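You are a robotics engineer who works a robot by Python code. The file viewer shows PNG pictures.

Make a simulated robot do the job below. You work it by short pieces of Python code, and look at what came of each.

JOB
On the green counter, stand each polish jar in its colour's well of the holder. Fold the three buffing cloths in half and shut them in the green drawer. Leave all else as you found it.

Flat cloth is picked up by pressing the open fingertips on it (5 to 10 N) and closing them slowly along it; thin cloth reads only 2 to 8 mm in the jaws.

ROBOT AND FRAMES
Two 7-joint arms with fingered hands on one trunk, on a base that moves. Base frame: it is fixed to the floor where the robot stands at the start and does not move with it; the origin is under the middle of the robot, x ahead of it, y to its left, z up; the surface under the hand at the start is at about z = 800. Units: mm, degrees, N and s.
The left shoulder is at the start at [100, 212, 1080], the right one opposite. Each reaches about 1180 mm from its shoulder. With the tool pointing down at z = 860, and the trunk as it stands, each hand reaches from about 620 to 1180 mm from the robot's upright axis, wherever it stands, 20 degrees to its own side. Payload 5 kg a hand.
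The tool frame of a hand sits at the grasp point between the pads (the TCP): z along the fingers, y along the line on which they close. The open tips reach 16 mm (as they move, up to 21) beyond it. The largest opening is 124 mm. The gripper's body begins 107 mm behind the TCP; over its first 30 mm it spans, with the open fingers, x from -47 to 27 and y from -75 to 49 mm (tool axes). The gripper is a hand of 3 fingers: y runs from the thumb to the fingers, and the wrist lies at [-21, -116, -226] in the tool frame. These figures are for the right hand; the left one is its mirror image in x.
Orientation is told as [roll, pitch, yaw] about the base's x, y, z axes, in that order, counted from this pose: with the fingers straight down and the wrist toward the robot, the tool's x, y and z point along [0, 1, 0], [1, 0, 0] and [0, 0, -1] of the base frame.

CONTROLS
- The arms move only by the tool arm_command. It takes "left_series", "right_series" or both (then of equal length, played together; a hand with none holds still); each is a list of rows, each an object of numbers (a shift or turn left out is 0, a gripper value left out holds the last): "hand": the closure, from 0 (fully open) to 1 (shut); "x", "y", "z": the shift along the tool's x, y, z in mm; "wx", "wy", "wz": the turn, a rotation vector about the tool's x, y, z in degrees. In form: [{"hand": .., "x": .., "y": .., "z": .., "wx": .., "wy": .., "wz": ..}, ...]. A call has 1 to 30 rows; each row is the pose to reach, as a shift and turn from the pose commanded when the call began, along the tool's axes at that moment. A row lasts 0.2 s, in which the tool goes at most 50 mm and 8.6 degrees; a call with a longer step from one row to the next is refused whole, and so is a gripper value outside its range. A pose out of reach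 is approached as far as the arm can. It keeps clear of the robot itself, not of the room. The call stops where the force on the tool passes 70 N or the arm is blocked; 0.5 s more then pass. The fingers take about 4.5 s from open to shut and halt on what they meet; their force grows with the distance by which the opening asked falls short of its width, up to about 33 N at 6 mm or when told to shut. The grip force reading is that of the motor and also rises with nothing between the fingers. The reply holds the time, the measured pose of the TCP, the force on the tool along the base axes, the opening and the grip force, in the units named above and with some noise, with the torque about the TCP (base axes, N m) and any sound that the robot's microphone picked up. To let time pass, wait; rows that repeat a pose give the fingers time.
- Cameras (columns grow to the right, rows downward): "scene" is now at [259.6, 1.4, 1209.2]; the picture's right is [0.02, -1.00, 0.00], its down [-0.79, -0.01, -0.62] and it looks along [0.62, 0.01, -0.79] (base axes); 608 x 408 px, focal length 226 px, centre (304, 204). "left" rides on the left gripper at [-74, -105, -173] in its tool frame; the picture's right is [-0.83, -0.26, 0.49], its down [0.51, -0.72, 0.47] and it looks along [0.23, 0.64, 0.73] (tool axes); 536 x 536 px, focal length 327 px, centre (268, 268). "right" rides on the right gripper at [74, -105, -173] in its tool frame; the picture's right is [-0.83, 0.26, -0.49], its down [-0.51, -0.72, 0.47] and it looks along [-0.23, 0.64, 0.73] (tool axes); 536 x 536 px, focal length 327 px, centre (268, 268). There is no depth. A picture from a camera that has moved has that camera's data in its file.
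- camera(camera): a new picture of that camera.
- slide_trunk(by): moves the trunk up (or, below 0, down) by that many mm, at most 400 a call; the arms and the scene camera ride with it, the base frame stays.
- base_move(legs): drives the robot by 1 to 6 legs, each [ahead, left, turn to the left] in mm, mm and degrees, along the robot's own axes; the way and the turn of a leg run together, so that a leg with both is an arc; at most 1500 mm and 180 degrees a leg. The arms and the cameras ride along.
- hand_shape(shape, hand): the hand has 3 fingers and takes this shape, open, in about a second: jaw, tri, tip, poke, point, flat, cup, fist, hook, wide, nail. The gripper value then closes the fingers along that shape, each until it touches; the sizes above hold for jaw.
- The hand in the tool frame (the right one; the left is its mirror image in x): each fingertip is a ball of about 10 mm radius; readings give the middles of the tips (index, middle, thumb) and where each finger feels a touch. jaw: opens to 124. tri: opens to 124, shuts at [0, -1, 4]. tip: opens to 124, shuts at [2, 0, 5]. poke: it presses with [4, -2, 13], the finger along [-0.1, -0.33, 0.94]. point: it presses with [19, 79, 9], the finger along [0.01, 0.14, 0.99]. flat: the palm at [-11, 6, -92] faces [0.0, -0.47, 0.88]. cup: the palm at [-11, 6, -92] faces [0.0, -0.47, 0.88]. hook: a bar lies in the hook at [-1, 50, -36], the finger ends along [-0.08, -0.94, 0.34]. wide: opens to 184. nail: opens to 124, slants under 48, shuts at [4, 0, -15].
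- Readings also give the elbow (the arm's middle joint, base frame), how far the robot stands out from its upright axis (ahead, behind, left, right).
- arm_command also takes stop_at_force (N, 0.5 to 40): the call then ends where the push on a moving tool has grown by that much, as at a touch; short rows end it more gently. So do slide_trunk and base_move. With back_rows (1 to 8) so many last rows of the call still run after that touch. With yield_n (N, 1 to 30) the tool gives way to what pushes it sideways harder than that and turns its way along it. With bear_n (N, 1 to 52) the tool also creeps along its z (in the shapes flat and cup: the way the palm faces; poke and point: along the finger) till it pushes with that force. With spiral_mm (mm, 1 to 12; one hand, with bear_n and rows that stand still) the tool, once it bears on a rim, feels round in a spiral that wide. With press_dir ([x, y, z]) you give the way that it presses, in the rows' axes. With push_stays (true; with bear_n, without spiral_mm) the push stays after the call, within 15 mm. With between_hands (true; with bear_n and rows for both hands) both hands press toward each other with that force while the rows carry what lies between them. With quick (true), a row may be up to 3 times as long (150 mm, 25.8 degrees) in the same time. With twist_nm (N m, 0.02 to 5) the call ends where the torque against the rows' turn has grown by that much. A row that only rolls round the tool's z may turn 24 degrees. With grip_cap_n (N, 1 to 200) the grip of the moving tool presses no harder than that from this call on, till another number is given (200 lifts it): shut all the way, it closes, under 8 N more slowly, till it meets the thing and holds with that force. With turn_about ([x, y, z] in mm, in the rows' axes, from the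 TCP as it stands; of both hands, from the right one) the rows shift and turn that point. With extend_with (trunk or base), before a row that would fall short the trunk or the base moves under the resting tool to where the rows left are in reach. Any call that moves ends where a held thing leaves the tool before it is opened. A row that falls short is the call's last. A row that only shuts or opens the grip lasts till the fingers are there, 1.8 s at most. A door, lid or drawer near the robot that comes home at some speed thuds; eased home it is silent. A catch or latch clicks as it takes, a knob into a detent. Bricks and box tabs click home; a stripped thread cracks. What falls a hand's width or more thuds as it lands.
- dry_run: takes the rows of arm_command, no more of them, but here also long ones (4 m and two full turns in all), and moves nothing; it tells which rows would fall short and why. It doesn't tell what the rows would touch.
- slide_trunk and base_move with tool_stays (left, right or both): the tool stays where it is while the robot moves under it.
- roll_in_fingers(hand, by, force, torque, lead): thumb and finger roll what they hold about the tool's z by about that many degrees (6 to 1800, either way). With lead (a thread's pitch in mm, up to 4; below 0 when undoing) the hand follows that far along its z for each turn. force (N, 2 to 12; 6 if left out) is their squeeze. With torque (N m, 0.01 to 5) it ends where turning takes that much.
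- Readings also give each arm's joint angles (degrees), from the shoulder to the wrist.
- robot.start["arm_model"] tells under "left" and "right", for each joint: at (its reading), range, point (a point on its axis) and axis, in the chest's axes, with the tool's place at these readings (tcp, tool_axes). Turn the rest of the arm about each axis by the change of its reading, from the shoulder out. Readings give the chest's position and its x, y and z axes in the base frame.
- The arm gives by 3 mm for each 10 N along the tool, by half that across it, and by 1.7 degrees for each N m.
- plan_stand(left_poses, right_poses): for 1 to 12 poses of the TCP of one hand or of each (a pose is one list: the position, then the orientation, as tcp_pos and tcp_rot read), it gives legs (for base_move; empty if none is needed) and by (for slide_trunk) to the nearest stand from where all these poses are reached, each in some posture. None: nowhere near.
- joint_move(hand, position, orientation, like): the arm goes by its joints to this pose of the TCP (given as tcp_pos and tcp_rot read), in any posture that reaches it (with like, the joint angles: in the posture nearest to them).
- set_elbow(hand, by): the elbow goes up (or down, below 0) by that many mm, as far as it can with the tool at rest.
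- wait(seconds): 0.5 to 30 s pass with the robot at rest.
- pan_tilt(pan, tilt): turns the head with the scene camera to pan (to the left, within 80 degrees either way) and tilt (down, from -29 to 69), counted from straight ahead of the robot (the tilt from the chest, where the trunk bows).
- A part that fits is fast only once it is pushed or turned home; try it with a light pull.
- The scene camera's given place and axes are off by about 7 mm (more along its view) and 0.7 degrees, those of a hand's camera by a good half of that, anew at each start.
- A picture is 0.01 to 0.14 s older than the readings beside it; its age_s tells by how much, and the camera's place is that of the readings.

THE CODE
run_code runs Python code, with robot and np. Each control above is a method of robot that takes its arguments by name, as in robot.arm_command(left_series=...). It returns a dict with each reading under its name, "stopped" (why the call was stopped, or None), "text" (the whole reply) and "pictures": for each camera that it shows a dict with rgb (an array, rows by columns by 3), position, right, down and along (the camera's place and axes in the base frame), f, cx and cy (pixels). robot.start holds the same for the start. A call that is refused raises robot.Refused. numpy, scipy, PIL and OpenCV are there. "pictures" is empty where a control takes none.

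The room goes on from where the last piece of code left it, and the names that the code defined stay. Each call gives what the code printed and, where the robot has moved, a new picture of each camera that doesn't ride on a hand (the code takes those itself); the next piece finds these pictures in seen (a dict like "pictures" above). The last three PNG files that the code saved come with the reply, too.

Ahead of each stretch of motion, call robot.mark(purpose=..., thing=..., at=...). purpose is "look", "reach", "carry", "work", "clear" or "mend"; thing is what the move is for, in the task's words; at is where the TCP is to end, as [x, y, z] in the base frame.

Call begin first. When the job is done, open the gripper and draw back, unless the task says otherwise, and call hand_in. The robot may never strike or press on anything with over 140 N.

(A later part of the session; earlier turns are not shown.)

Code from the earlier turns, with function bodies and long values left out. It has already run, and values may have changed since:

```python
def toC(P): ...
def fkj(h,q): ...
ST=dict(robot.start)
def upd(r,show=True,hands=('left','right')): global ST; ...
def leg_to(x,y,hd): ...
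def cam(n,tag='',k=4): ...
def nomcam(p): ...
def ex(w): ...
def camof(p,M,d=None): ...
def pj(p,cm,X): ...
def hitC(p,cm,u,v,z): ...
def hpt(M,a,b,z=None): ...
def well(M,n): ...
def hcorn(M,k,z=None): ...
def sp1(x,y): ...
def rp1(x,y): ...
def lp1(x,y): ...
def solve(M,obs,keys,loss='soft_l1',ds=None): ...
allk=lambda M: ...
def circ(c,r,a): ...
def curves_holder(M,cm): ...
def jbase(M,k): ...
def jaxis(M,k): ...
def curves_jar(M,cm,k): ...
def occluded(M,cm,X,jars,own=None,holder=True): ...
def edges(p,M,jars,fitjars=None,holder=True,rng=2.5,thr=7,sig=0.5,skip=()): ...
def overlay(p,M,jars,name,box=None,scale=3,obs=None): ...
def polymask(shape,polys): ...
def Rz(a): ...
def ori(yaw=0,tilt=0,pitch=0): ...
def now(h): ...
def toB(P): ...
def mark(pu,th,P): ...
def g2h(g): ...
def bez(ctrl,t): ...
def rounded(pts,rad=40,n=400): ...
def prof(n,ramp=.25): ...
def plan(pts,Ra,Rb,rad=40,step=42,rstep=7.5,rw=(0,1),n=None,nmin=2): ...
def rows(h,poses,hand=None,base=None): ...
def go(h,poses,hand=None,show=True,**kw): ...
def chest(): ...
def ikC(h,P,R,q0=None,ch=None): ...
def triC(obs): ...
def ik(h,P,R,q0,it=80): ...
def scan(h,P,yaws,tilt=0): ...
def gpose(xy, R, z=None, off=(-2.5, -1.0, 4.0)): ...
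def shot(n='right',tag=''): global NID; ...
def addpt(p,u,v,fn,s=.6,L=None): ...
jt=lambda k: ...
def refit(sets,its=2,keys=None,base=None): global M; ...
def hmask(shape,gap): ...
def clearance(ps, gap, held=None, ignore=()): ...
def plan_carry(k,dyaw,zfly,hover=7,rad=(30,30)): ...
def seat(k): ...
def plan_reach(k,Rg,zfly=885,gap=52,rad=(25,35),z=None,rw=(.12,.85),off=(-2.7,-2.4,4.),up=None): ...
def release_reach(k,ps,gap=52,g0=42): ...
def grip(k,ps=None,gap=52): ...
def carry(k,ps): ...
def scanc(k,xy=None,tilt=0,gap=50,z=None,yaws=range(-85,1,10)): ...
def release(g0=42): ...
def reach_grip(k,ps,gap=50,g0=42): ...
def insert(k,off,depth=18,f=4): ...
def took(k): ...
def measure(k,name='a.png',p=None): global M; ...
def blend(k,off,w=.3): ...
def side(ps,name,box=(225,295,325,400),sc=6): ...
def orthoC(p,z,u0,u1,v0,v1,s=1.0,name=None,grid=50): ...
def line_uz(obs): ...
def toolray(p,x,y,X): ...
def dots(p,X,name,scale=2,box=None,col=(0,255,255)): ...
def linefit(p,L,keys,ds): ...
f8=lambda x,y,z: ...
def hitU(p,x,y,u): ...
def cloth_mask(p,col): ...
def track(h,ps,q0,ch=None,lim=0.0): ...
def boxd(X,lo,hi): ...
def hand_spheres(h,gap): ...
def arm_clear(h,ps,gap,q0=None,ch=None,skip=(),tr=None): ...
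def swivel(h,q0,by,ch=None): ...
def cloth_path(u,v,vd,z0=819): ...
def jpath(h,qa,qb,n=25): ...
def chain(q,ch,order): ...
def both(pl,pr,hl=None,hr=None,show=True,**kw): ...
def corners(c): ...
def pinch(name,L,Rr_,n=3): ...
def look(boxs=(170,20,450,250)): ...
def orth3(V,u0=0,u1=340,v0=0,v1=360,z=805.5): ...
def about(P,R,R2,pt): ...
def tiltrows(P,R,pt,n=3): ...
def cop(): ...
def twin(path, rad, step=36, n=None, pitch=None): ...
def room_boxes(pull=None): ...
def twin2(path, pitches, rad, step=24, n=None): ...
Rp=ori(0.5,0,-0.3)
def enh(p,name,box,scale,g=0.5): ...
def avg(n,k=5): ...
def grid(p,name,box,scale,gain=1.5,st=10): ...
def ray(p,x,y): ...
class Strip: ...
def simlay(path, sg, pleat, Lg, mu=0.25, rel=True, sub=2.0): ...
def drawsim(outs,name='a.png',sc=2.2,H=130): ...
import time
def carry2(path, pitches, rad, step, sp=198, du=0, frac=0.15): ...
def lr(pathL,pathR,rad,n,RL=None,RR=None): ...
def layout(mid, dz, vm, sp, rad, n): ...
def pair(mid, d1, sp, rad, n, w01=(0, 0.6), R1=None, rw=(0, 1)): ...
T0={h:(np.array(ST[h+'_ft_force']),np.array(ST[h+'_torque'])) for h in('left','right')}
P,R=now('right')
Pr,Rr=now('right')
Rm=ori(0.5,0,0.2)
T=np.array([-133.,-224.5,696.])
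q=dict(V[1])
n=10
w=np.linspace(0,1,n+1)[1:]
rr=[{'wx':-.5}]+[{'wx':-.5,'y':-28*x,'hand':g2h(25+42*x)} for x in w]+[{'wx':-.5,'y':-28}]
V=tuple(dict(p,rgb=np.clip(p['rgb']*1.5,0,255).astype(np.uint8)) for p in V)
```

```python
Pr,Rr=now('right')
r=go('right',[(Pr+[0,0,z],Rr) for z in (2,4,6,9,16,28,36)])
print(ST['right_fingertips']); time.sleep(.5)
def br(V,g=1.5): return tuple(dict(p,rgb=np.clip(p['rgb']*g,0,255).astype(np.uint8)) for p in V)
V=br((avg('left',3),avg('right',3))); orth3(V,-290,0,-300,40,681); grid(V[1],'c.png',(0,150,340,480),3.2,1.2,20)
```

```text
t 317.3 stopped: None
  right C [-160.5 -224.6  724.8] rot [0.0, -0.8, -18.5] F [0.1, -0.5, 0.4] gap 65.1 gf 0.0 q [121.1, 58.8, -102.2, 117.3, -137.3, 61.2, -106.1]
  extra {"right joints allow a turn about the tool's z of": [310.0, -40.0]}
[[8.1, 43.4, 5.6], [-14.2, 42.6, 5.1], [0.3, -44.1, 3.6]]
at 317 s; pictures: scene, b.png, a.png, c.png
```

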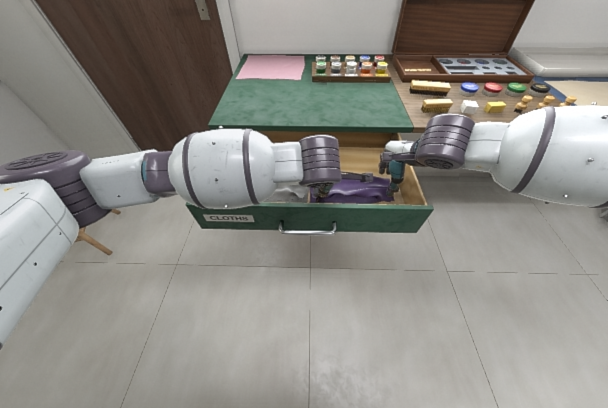

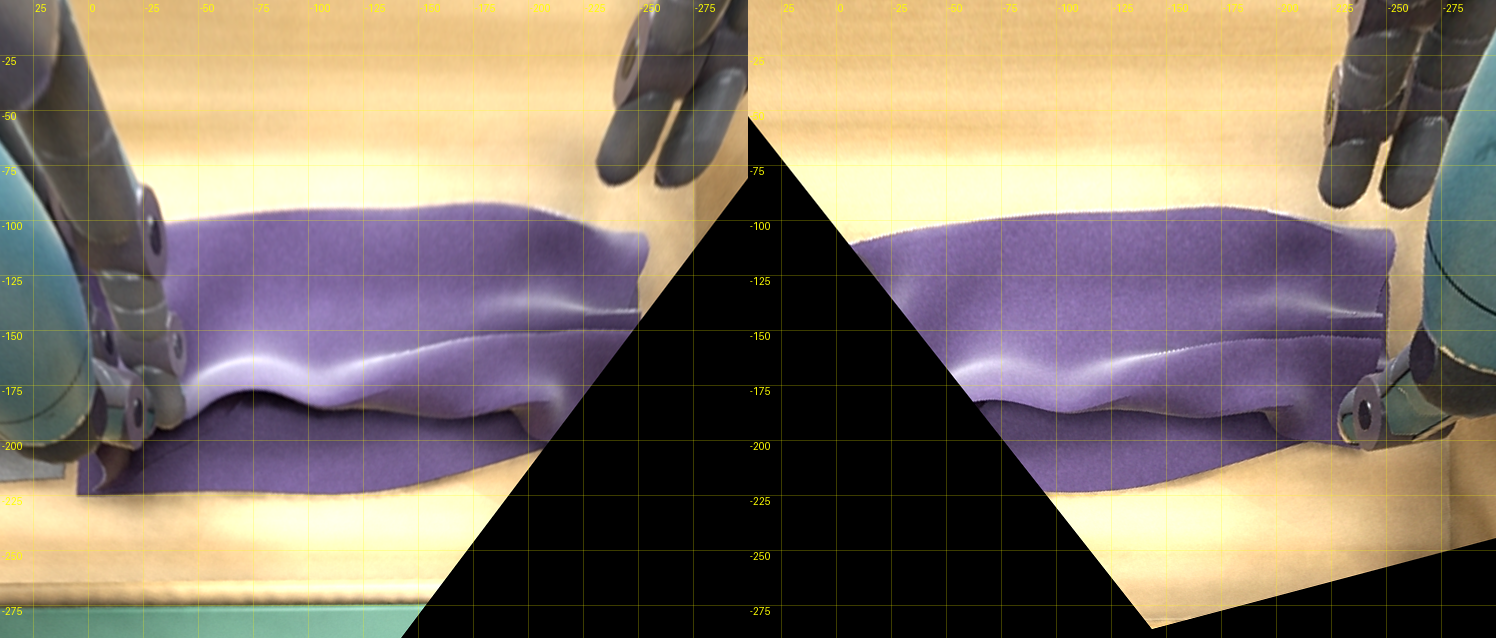

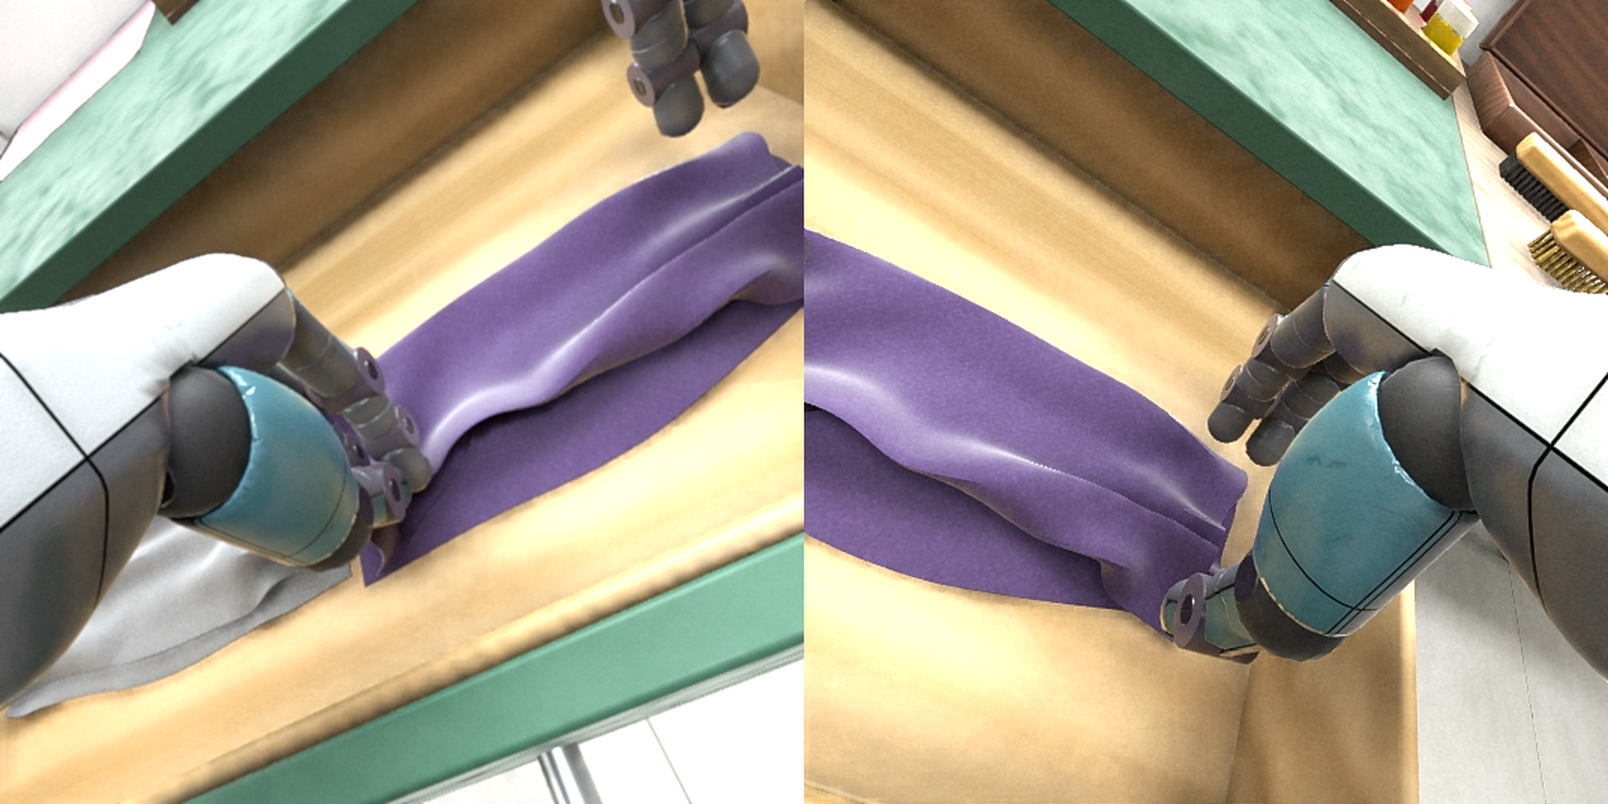

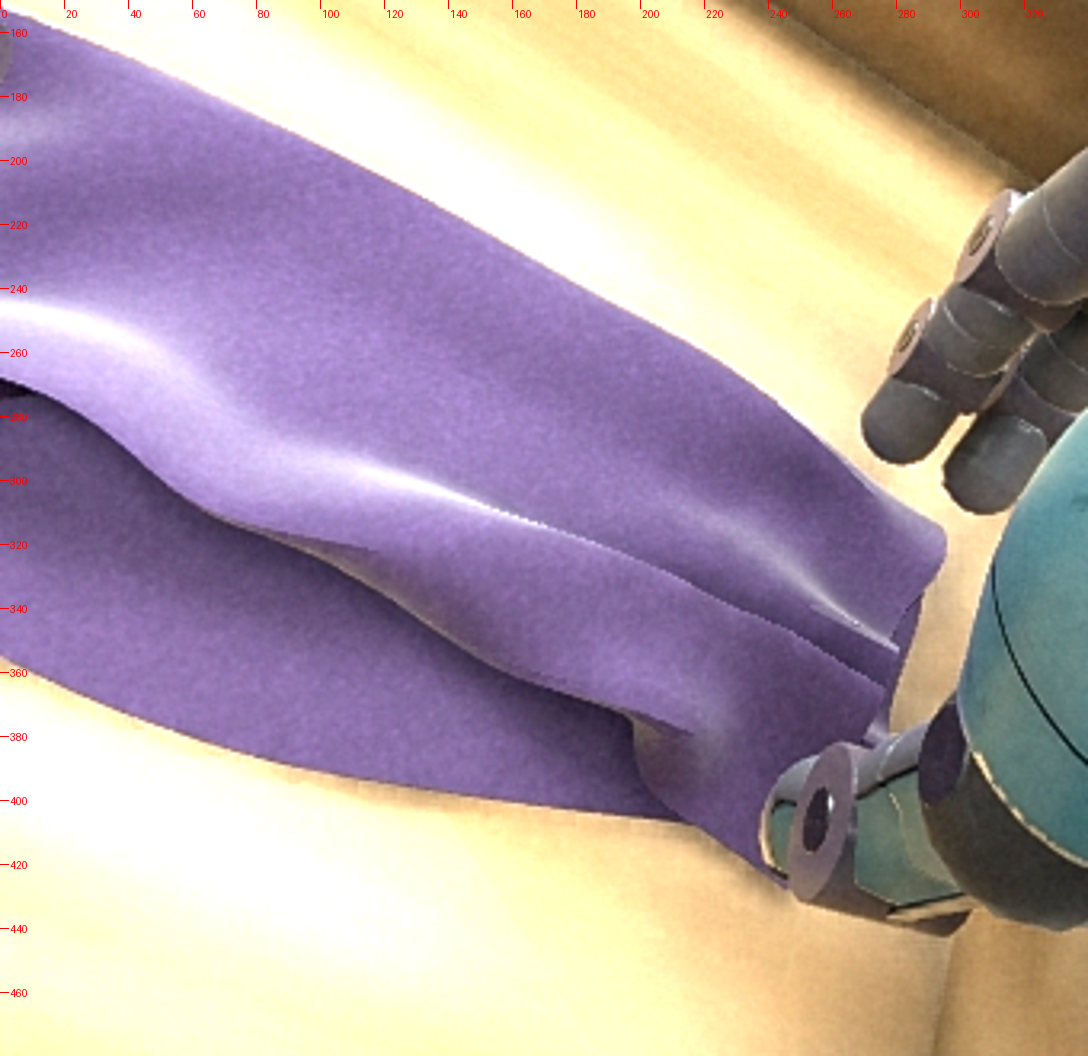

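```python
Pr,Rr=now('right'); Rm=ori(0.5,0,6); T=np.array([-155.,-225,703.])
ps=plan([Pr,T],Rr,Rm,n=3); print(arm_clear('right',ps+[(T+[0,-10,-4],Rm)],65,skip=('floor',)))
mark('work','smooth the folded purple buffing cloth',T+[0,-9,-4])
r=go('right',ps)
T0['right']=(np.array(ST['right_ft_force']),np.array(ST['right_torque']))
r=upd(robot.arm_command(right_series=[{}]*6+[{'x':-3},{'x':-6},{'x':-9},{'x':-9}],bear_n=3)); cop(); print(ST['right_fingertips'])
V=br((avg('left',3),avg('right',3))); orth3(V,-290,0,-300,40,681)
```

```text
{'hand': (np.float64(12.7), 'hand8-sideR row3'), 'arm': (np.float64(80.1), 'arm7-panel row3'), 'margin': 16, 'err': 0, 'el': array([-533., -608., 1040.]), 'q': array([ 117.,   60., -103.,  118., -148.,   58., -101.])}
t 318.3 stopped: None
  right C [-155.6 -224.7  703.7] rot [0.1, -5.6, -18.5] F [0.4, -0.3, 0.1] gap 65.5 gf 0.0 q [117.5, 59.2, -102.3, 117.8, -146.9, 59.4, -101.1]
  extra {"right joints allow a turn about the tool's z of": [310.0, -40.0]}
t 320.5 stopped: None
  left C [-204.7  -31.   704. ] rot [0.0, 0.6, -18.4] F [-0.7, -0.1, -0.1] gap 4.5 gf 32.9 q [104.9, 30.2, -86.4, 114.7, 34.2, -87.1, 84.3]
  right C [-154.8 -233.1  696.2] rot [0.2, -5.4, -18.6] F [0.5, 0.4, 2.5] gap 66.8 gf 0.0 q [116.9, 59.7, -102.3, 117.1, -147.0, 58.3, -101.6]
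  extra {"right joints allow a turn about the tool's z of": [310.0, -40.0]}
left F [-0.22 -0.29 -0.3 ] centre of pressure u -189.5 v -110.5
right F [-0.13  0.69  2.4 ] centre of pressure u -40.1 v 12.5
[[8.1, 43.4, 5.6], [-14.2, 42.6, 5.1], [1.0, -44.6, 3.7]]
at 321 s; pictures: scene, b.png, a.png
```

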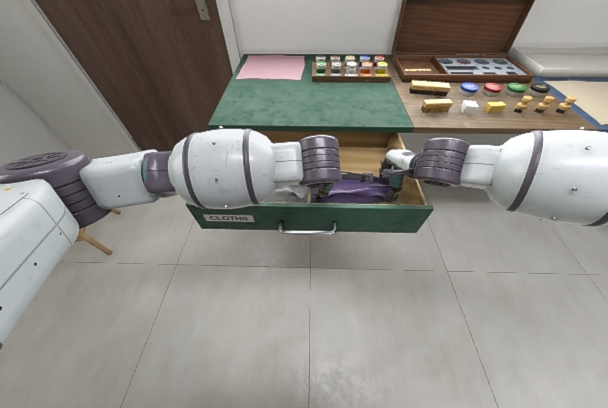

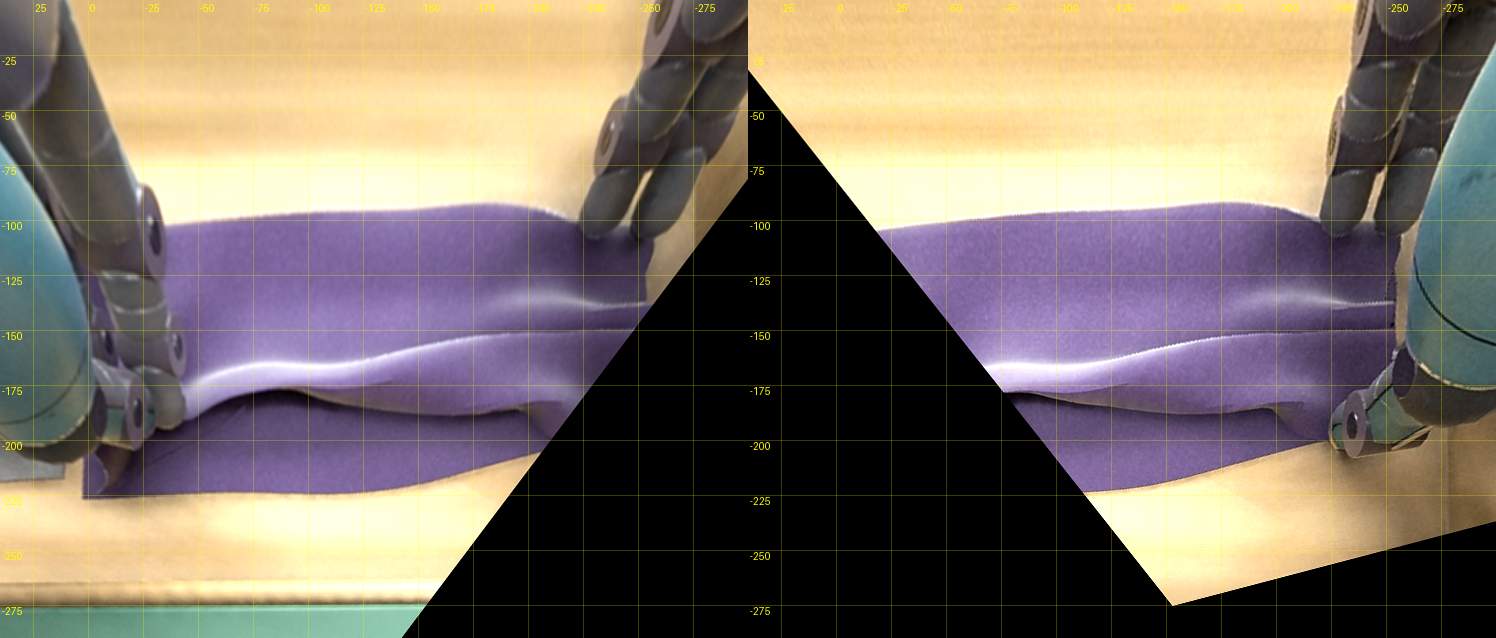

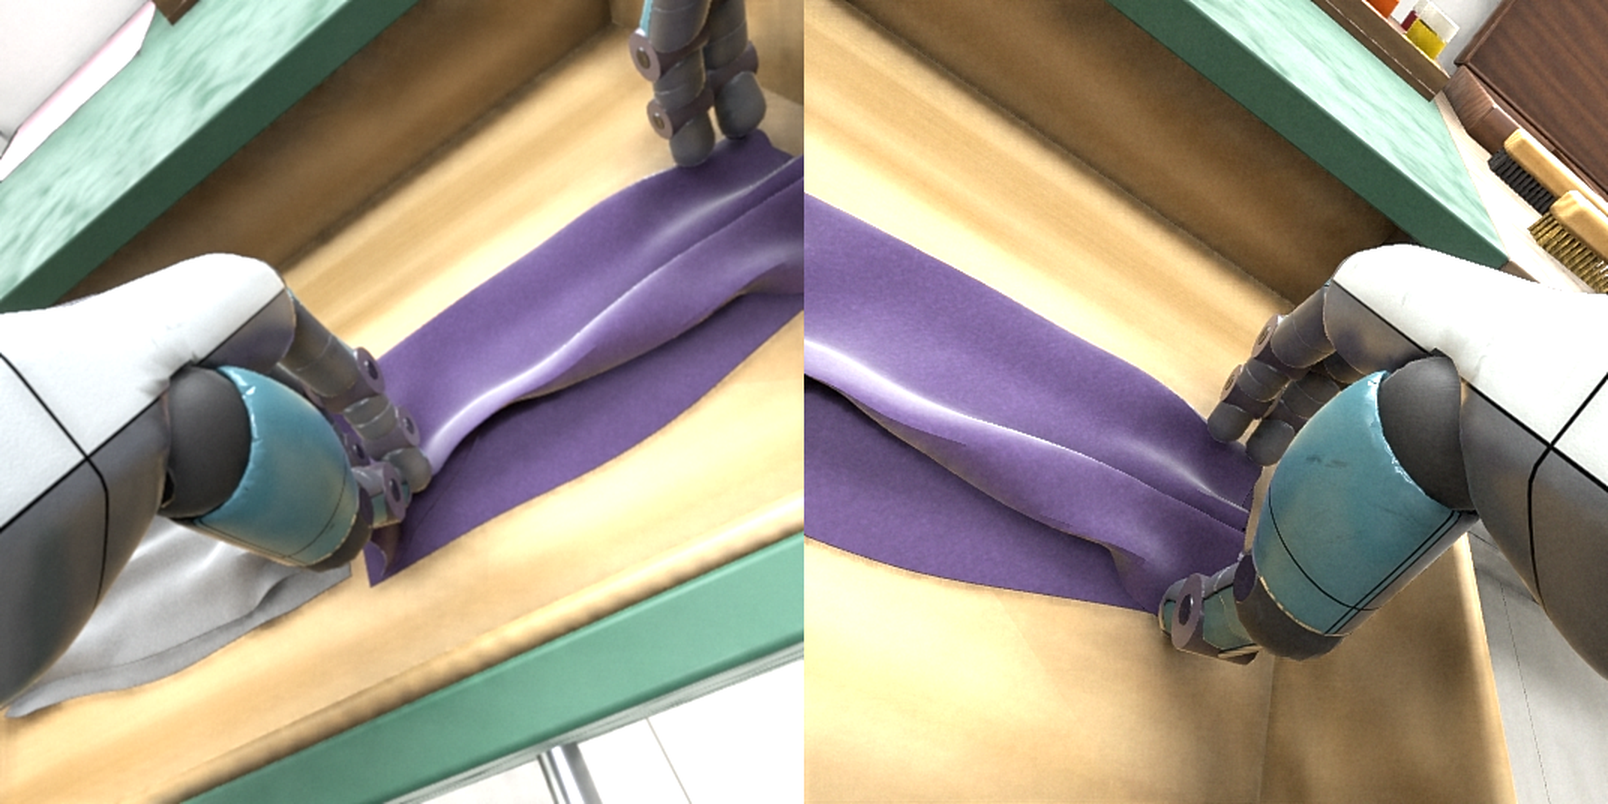

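```python
P,R=now('left'); Rn=ori(0.5,0,-8)
ps=plan([P,np.array([-209.,-17,716])],R,Rn,n=4); print(arm_clear('left',ps,8,skip=('floor',)))
r=go('left',ps); cop()
V=br((avg('left',3),avg('right',3))); orth3(V,-290,0,-300,40,681); S_=avg('scene',4); grid(S_,'c.png',(290,140,420,215),8,1.6)
```

```text
{'hand': (np.float64(13.7), 'hand10-panel row0'), 'arm': (np.float64(83.7), 'arm4-panel row0'), 'margin': 27, 'err': 0, 'el': array([-404.,  432.,  946.]), 'q': array([106.,  31., -84., 113.,  44., -88.,  80.])}
t 321.8 stopped: None
  left C [-209.4  -17.1  715.7] rot [-0.2, 8.2, -18.3] F [-0.3, -0.5, -0.2] gap 4.5 gf 33.3 q [105.7, 31.4, -83.3, 113.0, 44.1, -87.7, 80.1]
  extra {"left joints allow a turn about the tool's z of": [240.0, -100.0]}
left F [ 0.29 -0.54 -0.4 ] centre of pressure u -4.8 v -51.8
right F [-0.32  0.63  2.9 ] centre of pressure u -32.2 v 10.7
at 322 s; pictures: scene, b.png, a.png, c.png
```

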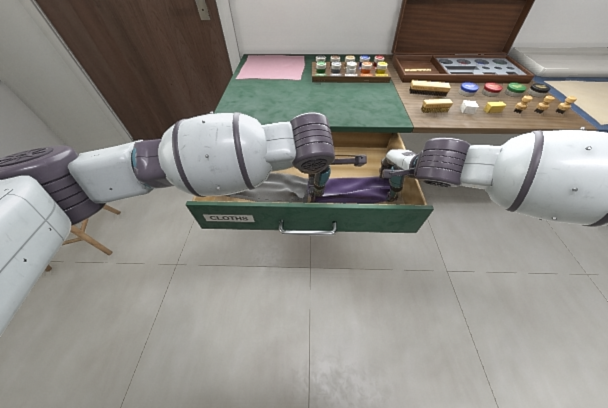

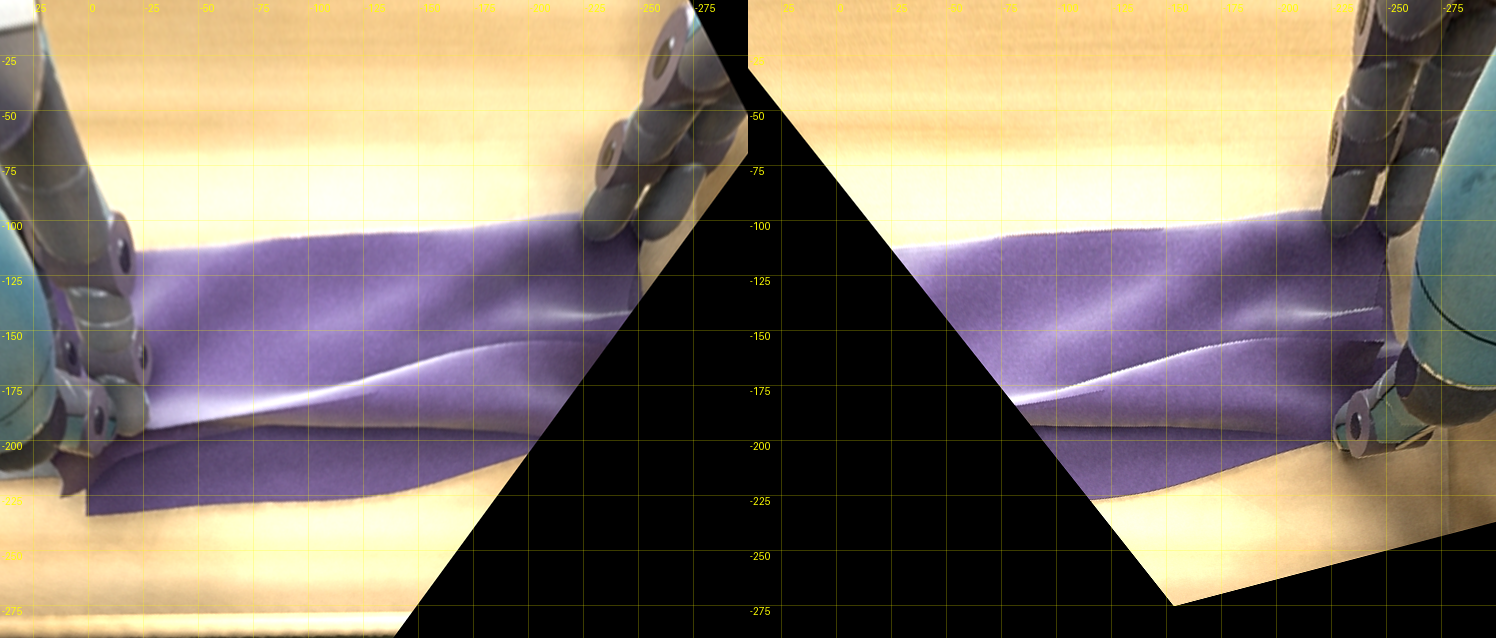

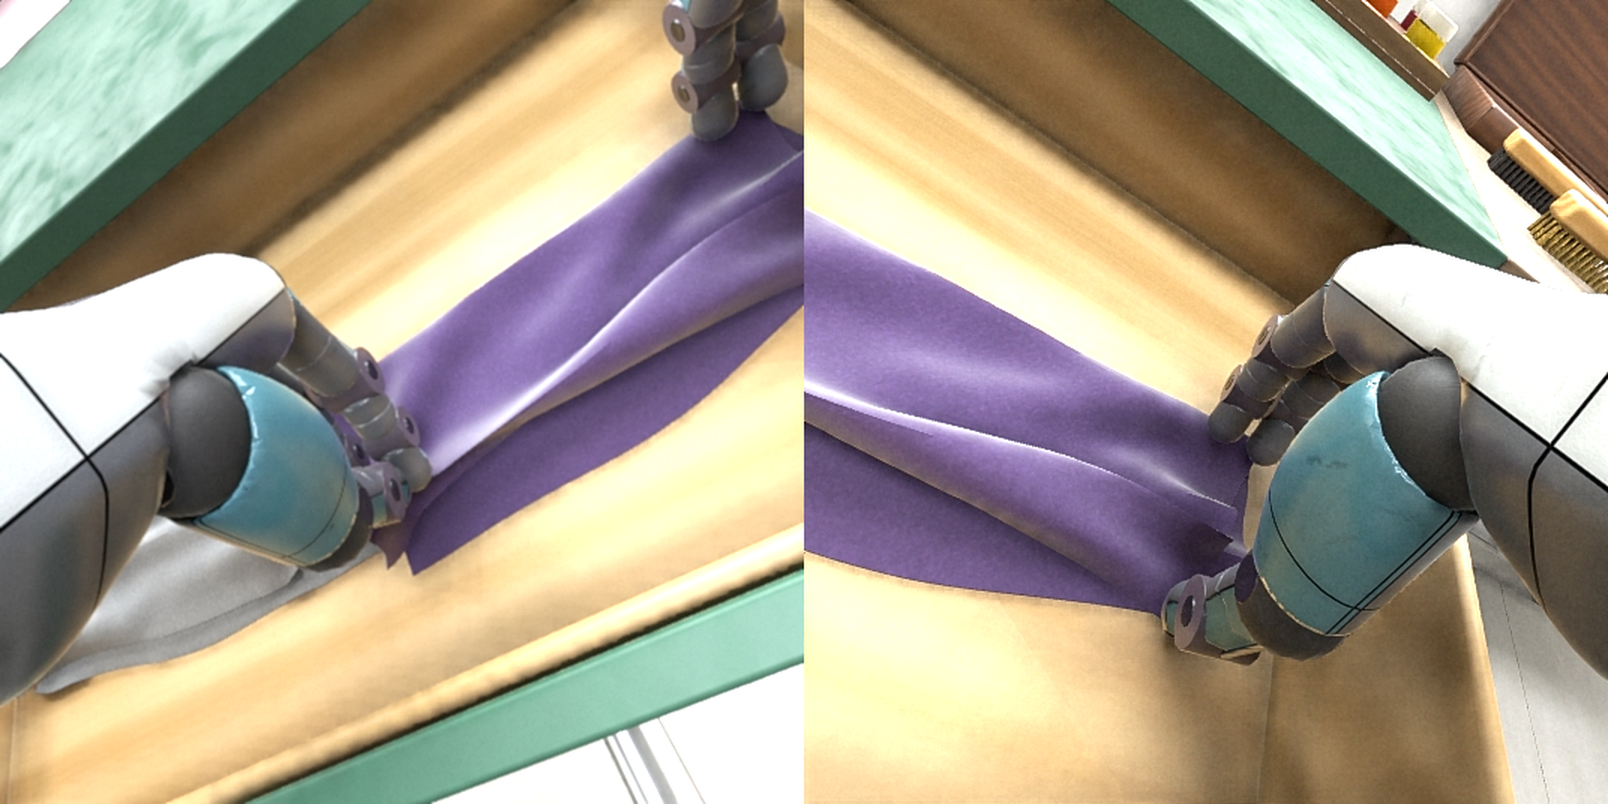

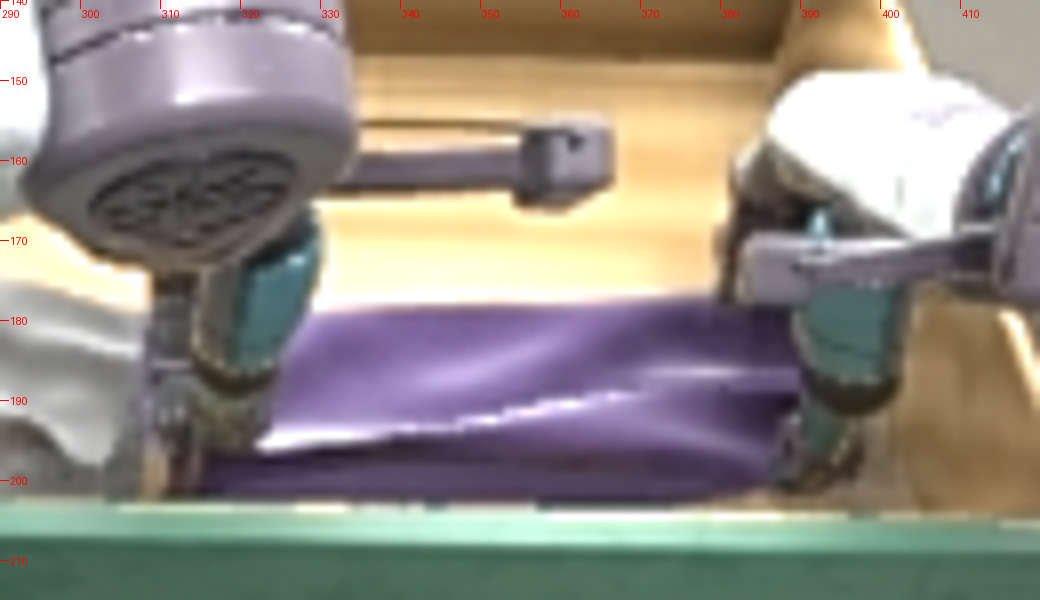

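```python
(P,R),(Pr,Rr)=now('left'),now('right'); Rn=ori(0.5,0,-12)
A=np.array([-206.,-19,707])
pl=[((P+A)/2,ori(.5,0,-10)),(A,Rn),(A,Rn),(A,Rn)]+plan([A,np.array([-190,-14,790.])],Rn,ori(.5,0,-5),n=6)
pr=[(Pr,Rr)]*4+plan([Pr,Pr+[0,0,30],np.array([-160,-218,790.])],Rr,Rp,n=6,rad=15)
print(arm_clear('left',pl,35,skip=('floor',)))
mark('clear','purple buffing cloth',np.array([-175,-116,790.]))
r=both(pl,pr,[None,None]+[g2h(38)]*8,None)
V=br((avg('left',3),avg('right',3))); orth3(V,-290,0,-300,40,683); S_=avg('scene',4); grid(S_,'c.png',(200,140,420,215),5,1.4)
```

```text
{'hand': (np.float64(20.6), 'hand9-panel row0'), 'arm': (np.float64(89.9), 'arm4-panel row1'), 'margin': 24, 'err': 0, 'el': array([-394.,  434.,  981.]), 'q': array([111.,  31., -80., 114.,  47., -91.,  79.])}
t 325.1 stopped: None
  left C [-189.9  -14.5  790.2] rot [0.0, 4.7, -18.3] F [-0.4, 0.2, -0.1] gap 37.8 gf 0.0 q [111.0, 31.5, -80.8, 114.2, 46.9, -90.7, 79.1]
  right C [-159.7 -217.4  788.9] rot [0.0, 0.0, -17.9] F [0.1, -0.3, 0.1] gap 67.5 gf 0.0 q [125.9, 59.1, -99.5, 118.7, -129.6, 65.2, -110.2]
  extra {"left joints allow a turn about the tool's z of": [240.0, -100.0], "right joints allow a turn about the tool's z of": [300.0, -40.0]}
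at 325 s; pictures: scene, b.png, a.png, c.png
```

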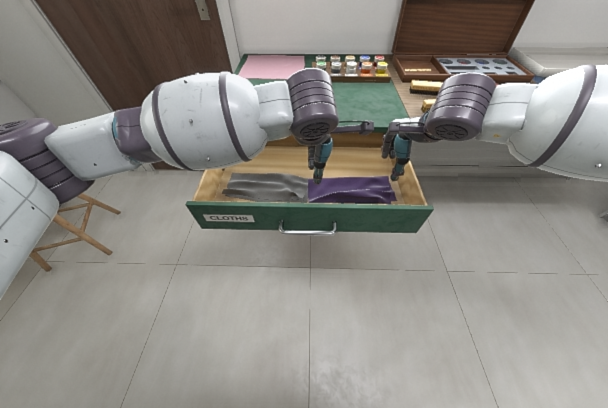

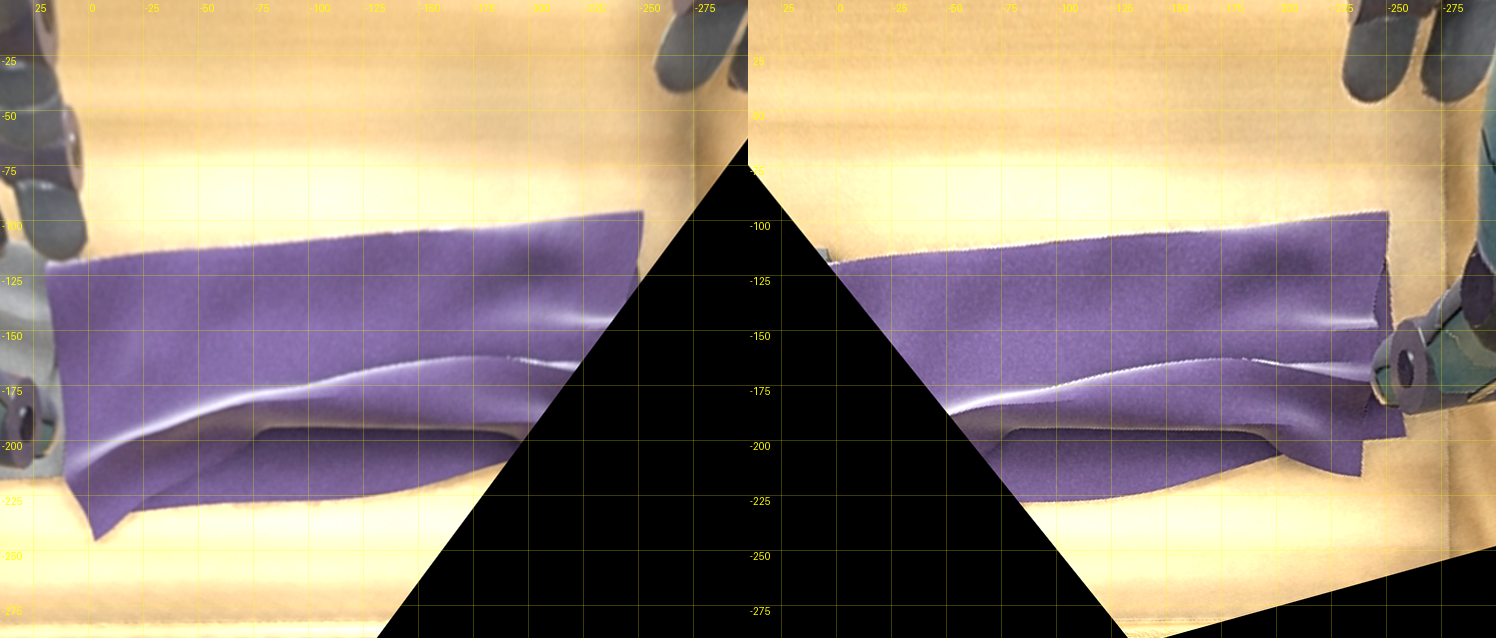

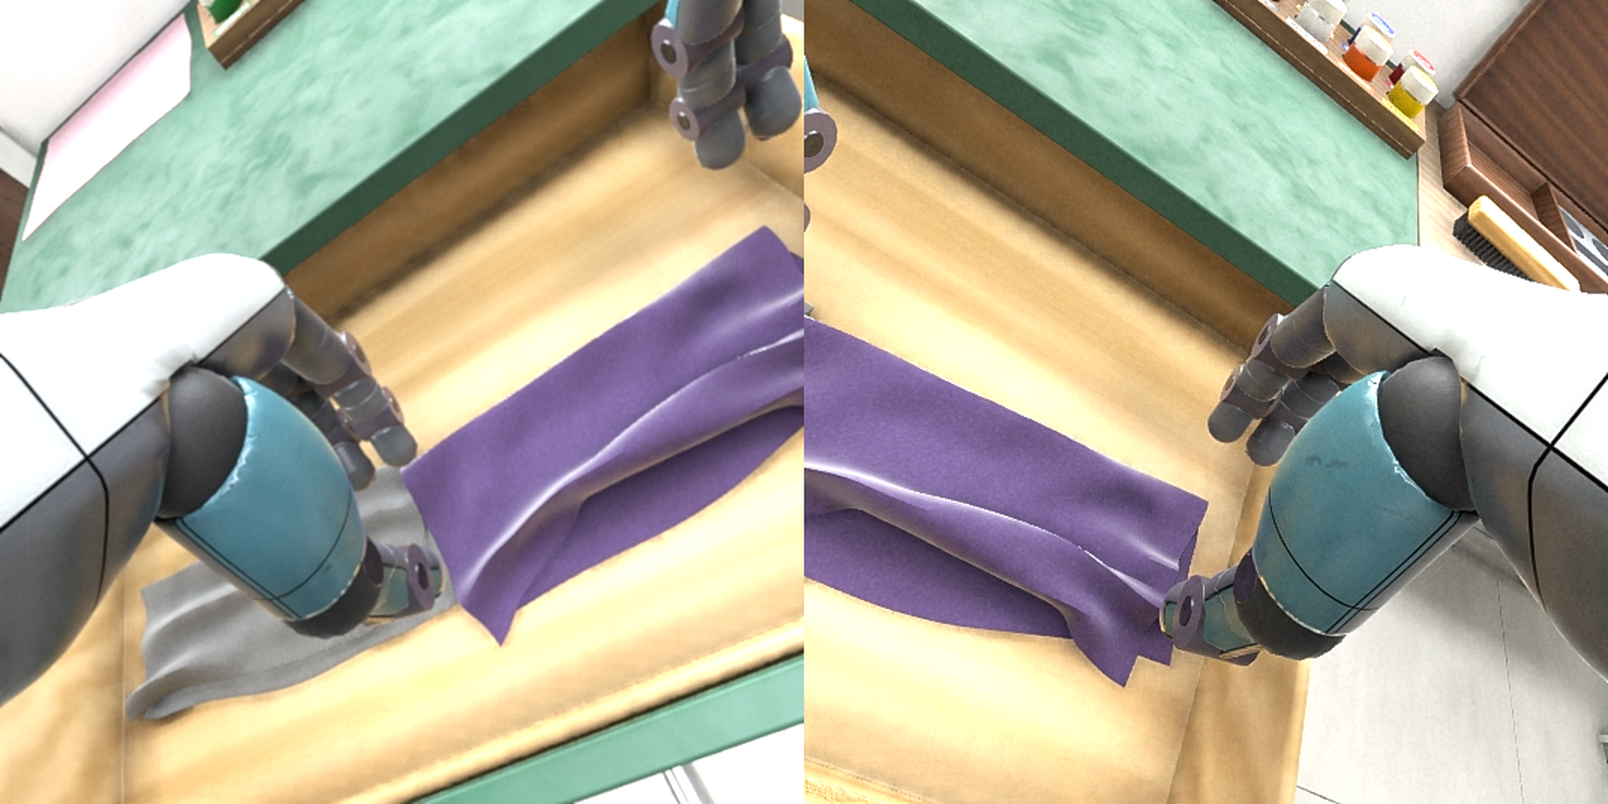

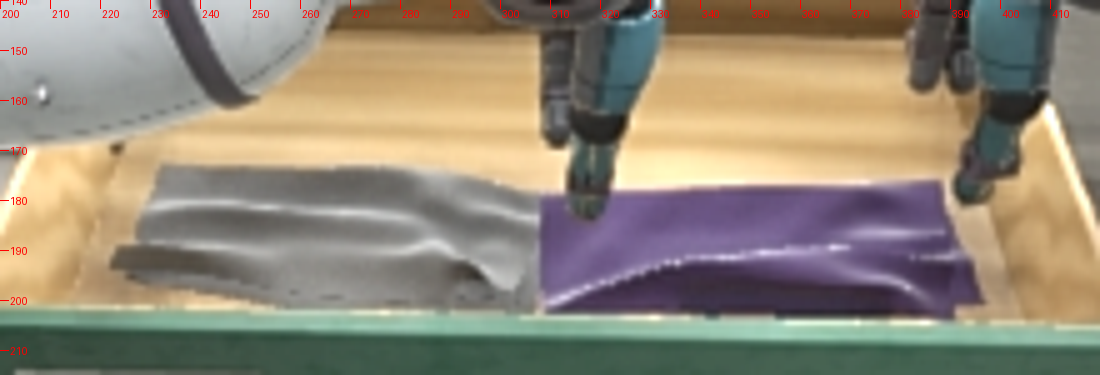

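```python
V=br((avg('left',4),avg('right',4)))
grid(V[0],'a.png',(260,140,536,440),3.6,1.1,20); grid(V[1],'b.png',(0,200,290,470),3.6,1.1,20)
def curve3(p,q,pp,qq):
    # crossing of the rays through p's points with the sheet of rays through q's polyline
    qq=np.array(qq,float); Q=np.concatenate([np.linspace(a,b,30) for a,b in zip(qq[:-1],qq[1:])]); out=[]
    for x,y in pp:
        c=[triC([(p,x,y),(q,*t)]) for t in Q]; i=np.argmin([e[1].sum() for e in c]); out.append((np.round(c[i][0]),float(c[i][1].sum())))
    return out
```

```text
at 325 s; pictures: a.png, b.png
```

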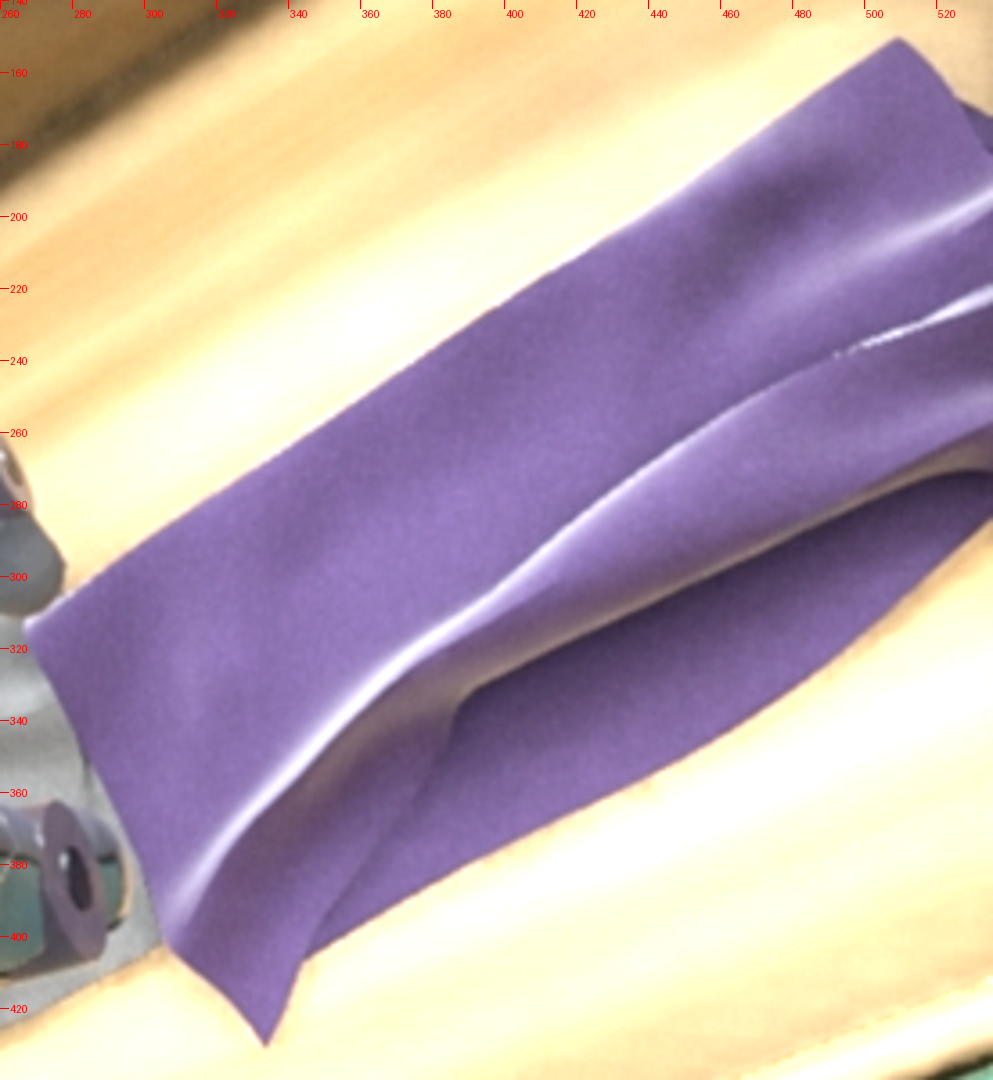

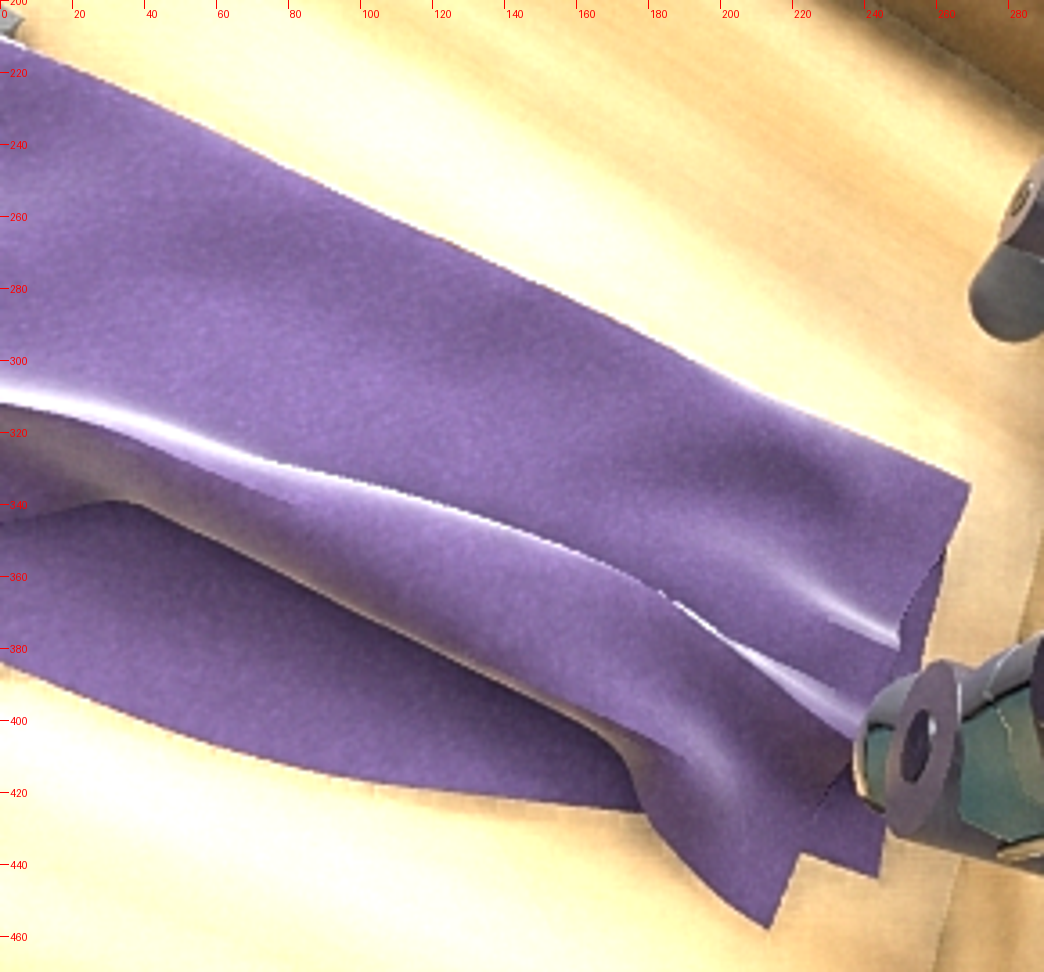

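```python
print(curve3(V[0],V[1],[(420,316),(450,302),(480,286)],[(35,339),(60,351),(100,371),(140,391),(165,403)]))
print(curve3(V[0],V[1],[(420,284),(450,262),(480,244)],[(40,317),(80,329),(120,339),(160,353),(185,365)]))
T=np.array([-183.,-135,697.5])
pl,pr=lr([[-175,60,830],[-160,120,860]],[[-178,-150,770],T+[0,0,35],T],30,8,Rp,Rp)
print(arm_clear('left',pl,40,skip=('floor',)),arm_clear('right',pr,40,skip=('floor',)),[round(float(a[0][1]-b[0][1])) for a,b in zip(pl,pr)])
mark('mend','curled edge of the purple buffing cloth',T)
r=both(pl,pr,g2h(42),g2h(38))
R_=br([avg('right',3)])[0]; grid(R_,'a.png',(60,200,400,480),3.2,1.1,20); orthoC(R_,683,-260,-80,-260,-20,4,'b.png',25); S_=avg('scene',4); grid(S_,'c.png',(290,140,420,215),8,1.6)
```

```text
[(array([-203., -107.,  716.]), 0.2), (array([-202., -130.,  711.]), 0.0), (array([-207., -149.,  727.]), 0.0)]
[(array([-207., -112.,  781.]), 0.0), (array([-182., -144.,  729.]), 0.0), (array([-172., -173.,  708.]), 0.0)]
{'hand': (np.float64(52.8), 'hand9-panel row0'), 'arm': (np.float64(148.9), 'arm3-panel row0'), 'margin': 25, 'err': 0, 'el': array([-460.,  538., 1025.]), 'q': array([114.,  47., -76., 118.,  51., -85.,  69.])} {'hand': (np.float64(34.7), 'hand10-panel row6'), 'arm': (np.float64(92.6), 'arm7-panel row7'), 'margin': 23, 'err': 0, 'el': array([-466., -552., 1035.]), 'q': array([ 118.,   50., -102.,  119., -141.,   68.,  -97.])} [203, 203, 203, 205, 215, 231, 247, 255]
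t 327.2 stopped: None
  left C [-159.   120.7  860.7] rot [0.0, 0.8, -18.4] F [-0.5, 0.0, -0.3] gap 40.9 gf 0.0 q [114.4, 46.7, -76.0, 117.8, 51.6, -85.3, 68.7]
  right C [-183.  -135.4  697.5] rot [-0.2, 0.0, -18.4] F [0.4, -0.1, 0.2] gap 39.5 gf 0.1 q [118.0, 49.6, -102.2, 118.7, -141.6, 68.3, -97.0]
  extra {"left joints allow a turn about the tool's z of": [230.0, -110.0], "right joints allow a turn about the tool's z of": [300.0, -50.0]}
at 327 s; pictures: scene, a.png, b.png, c.png
```

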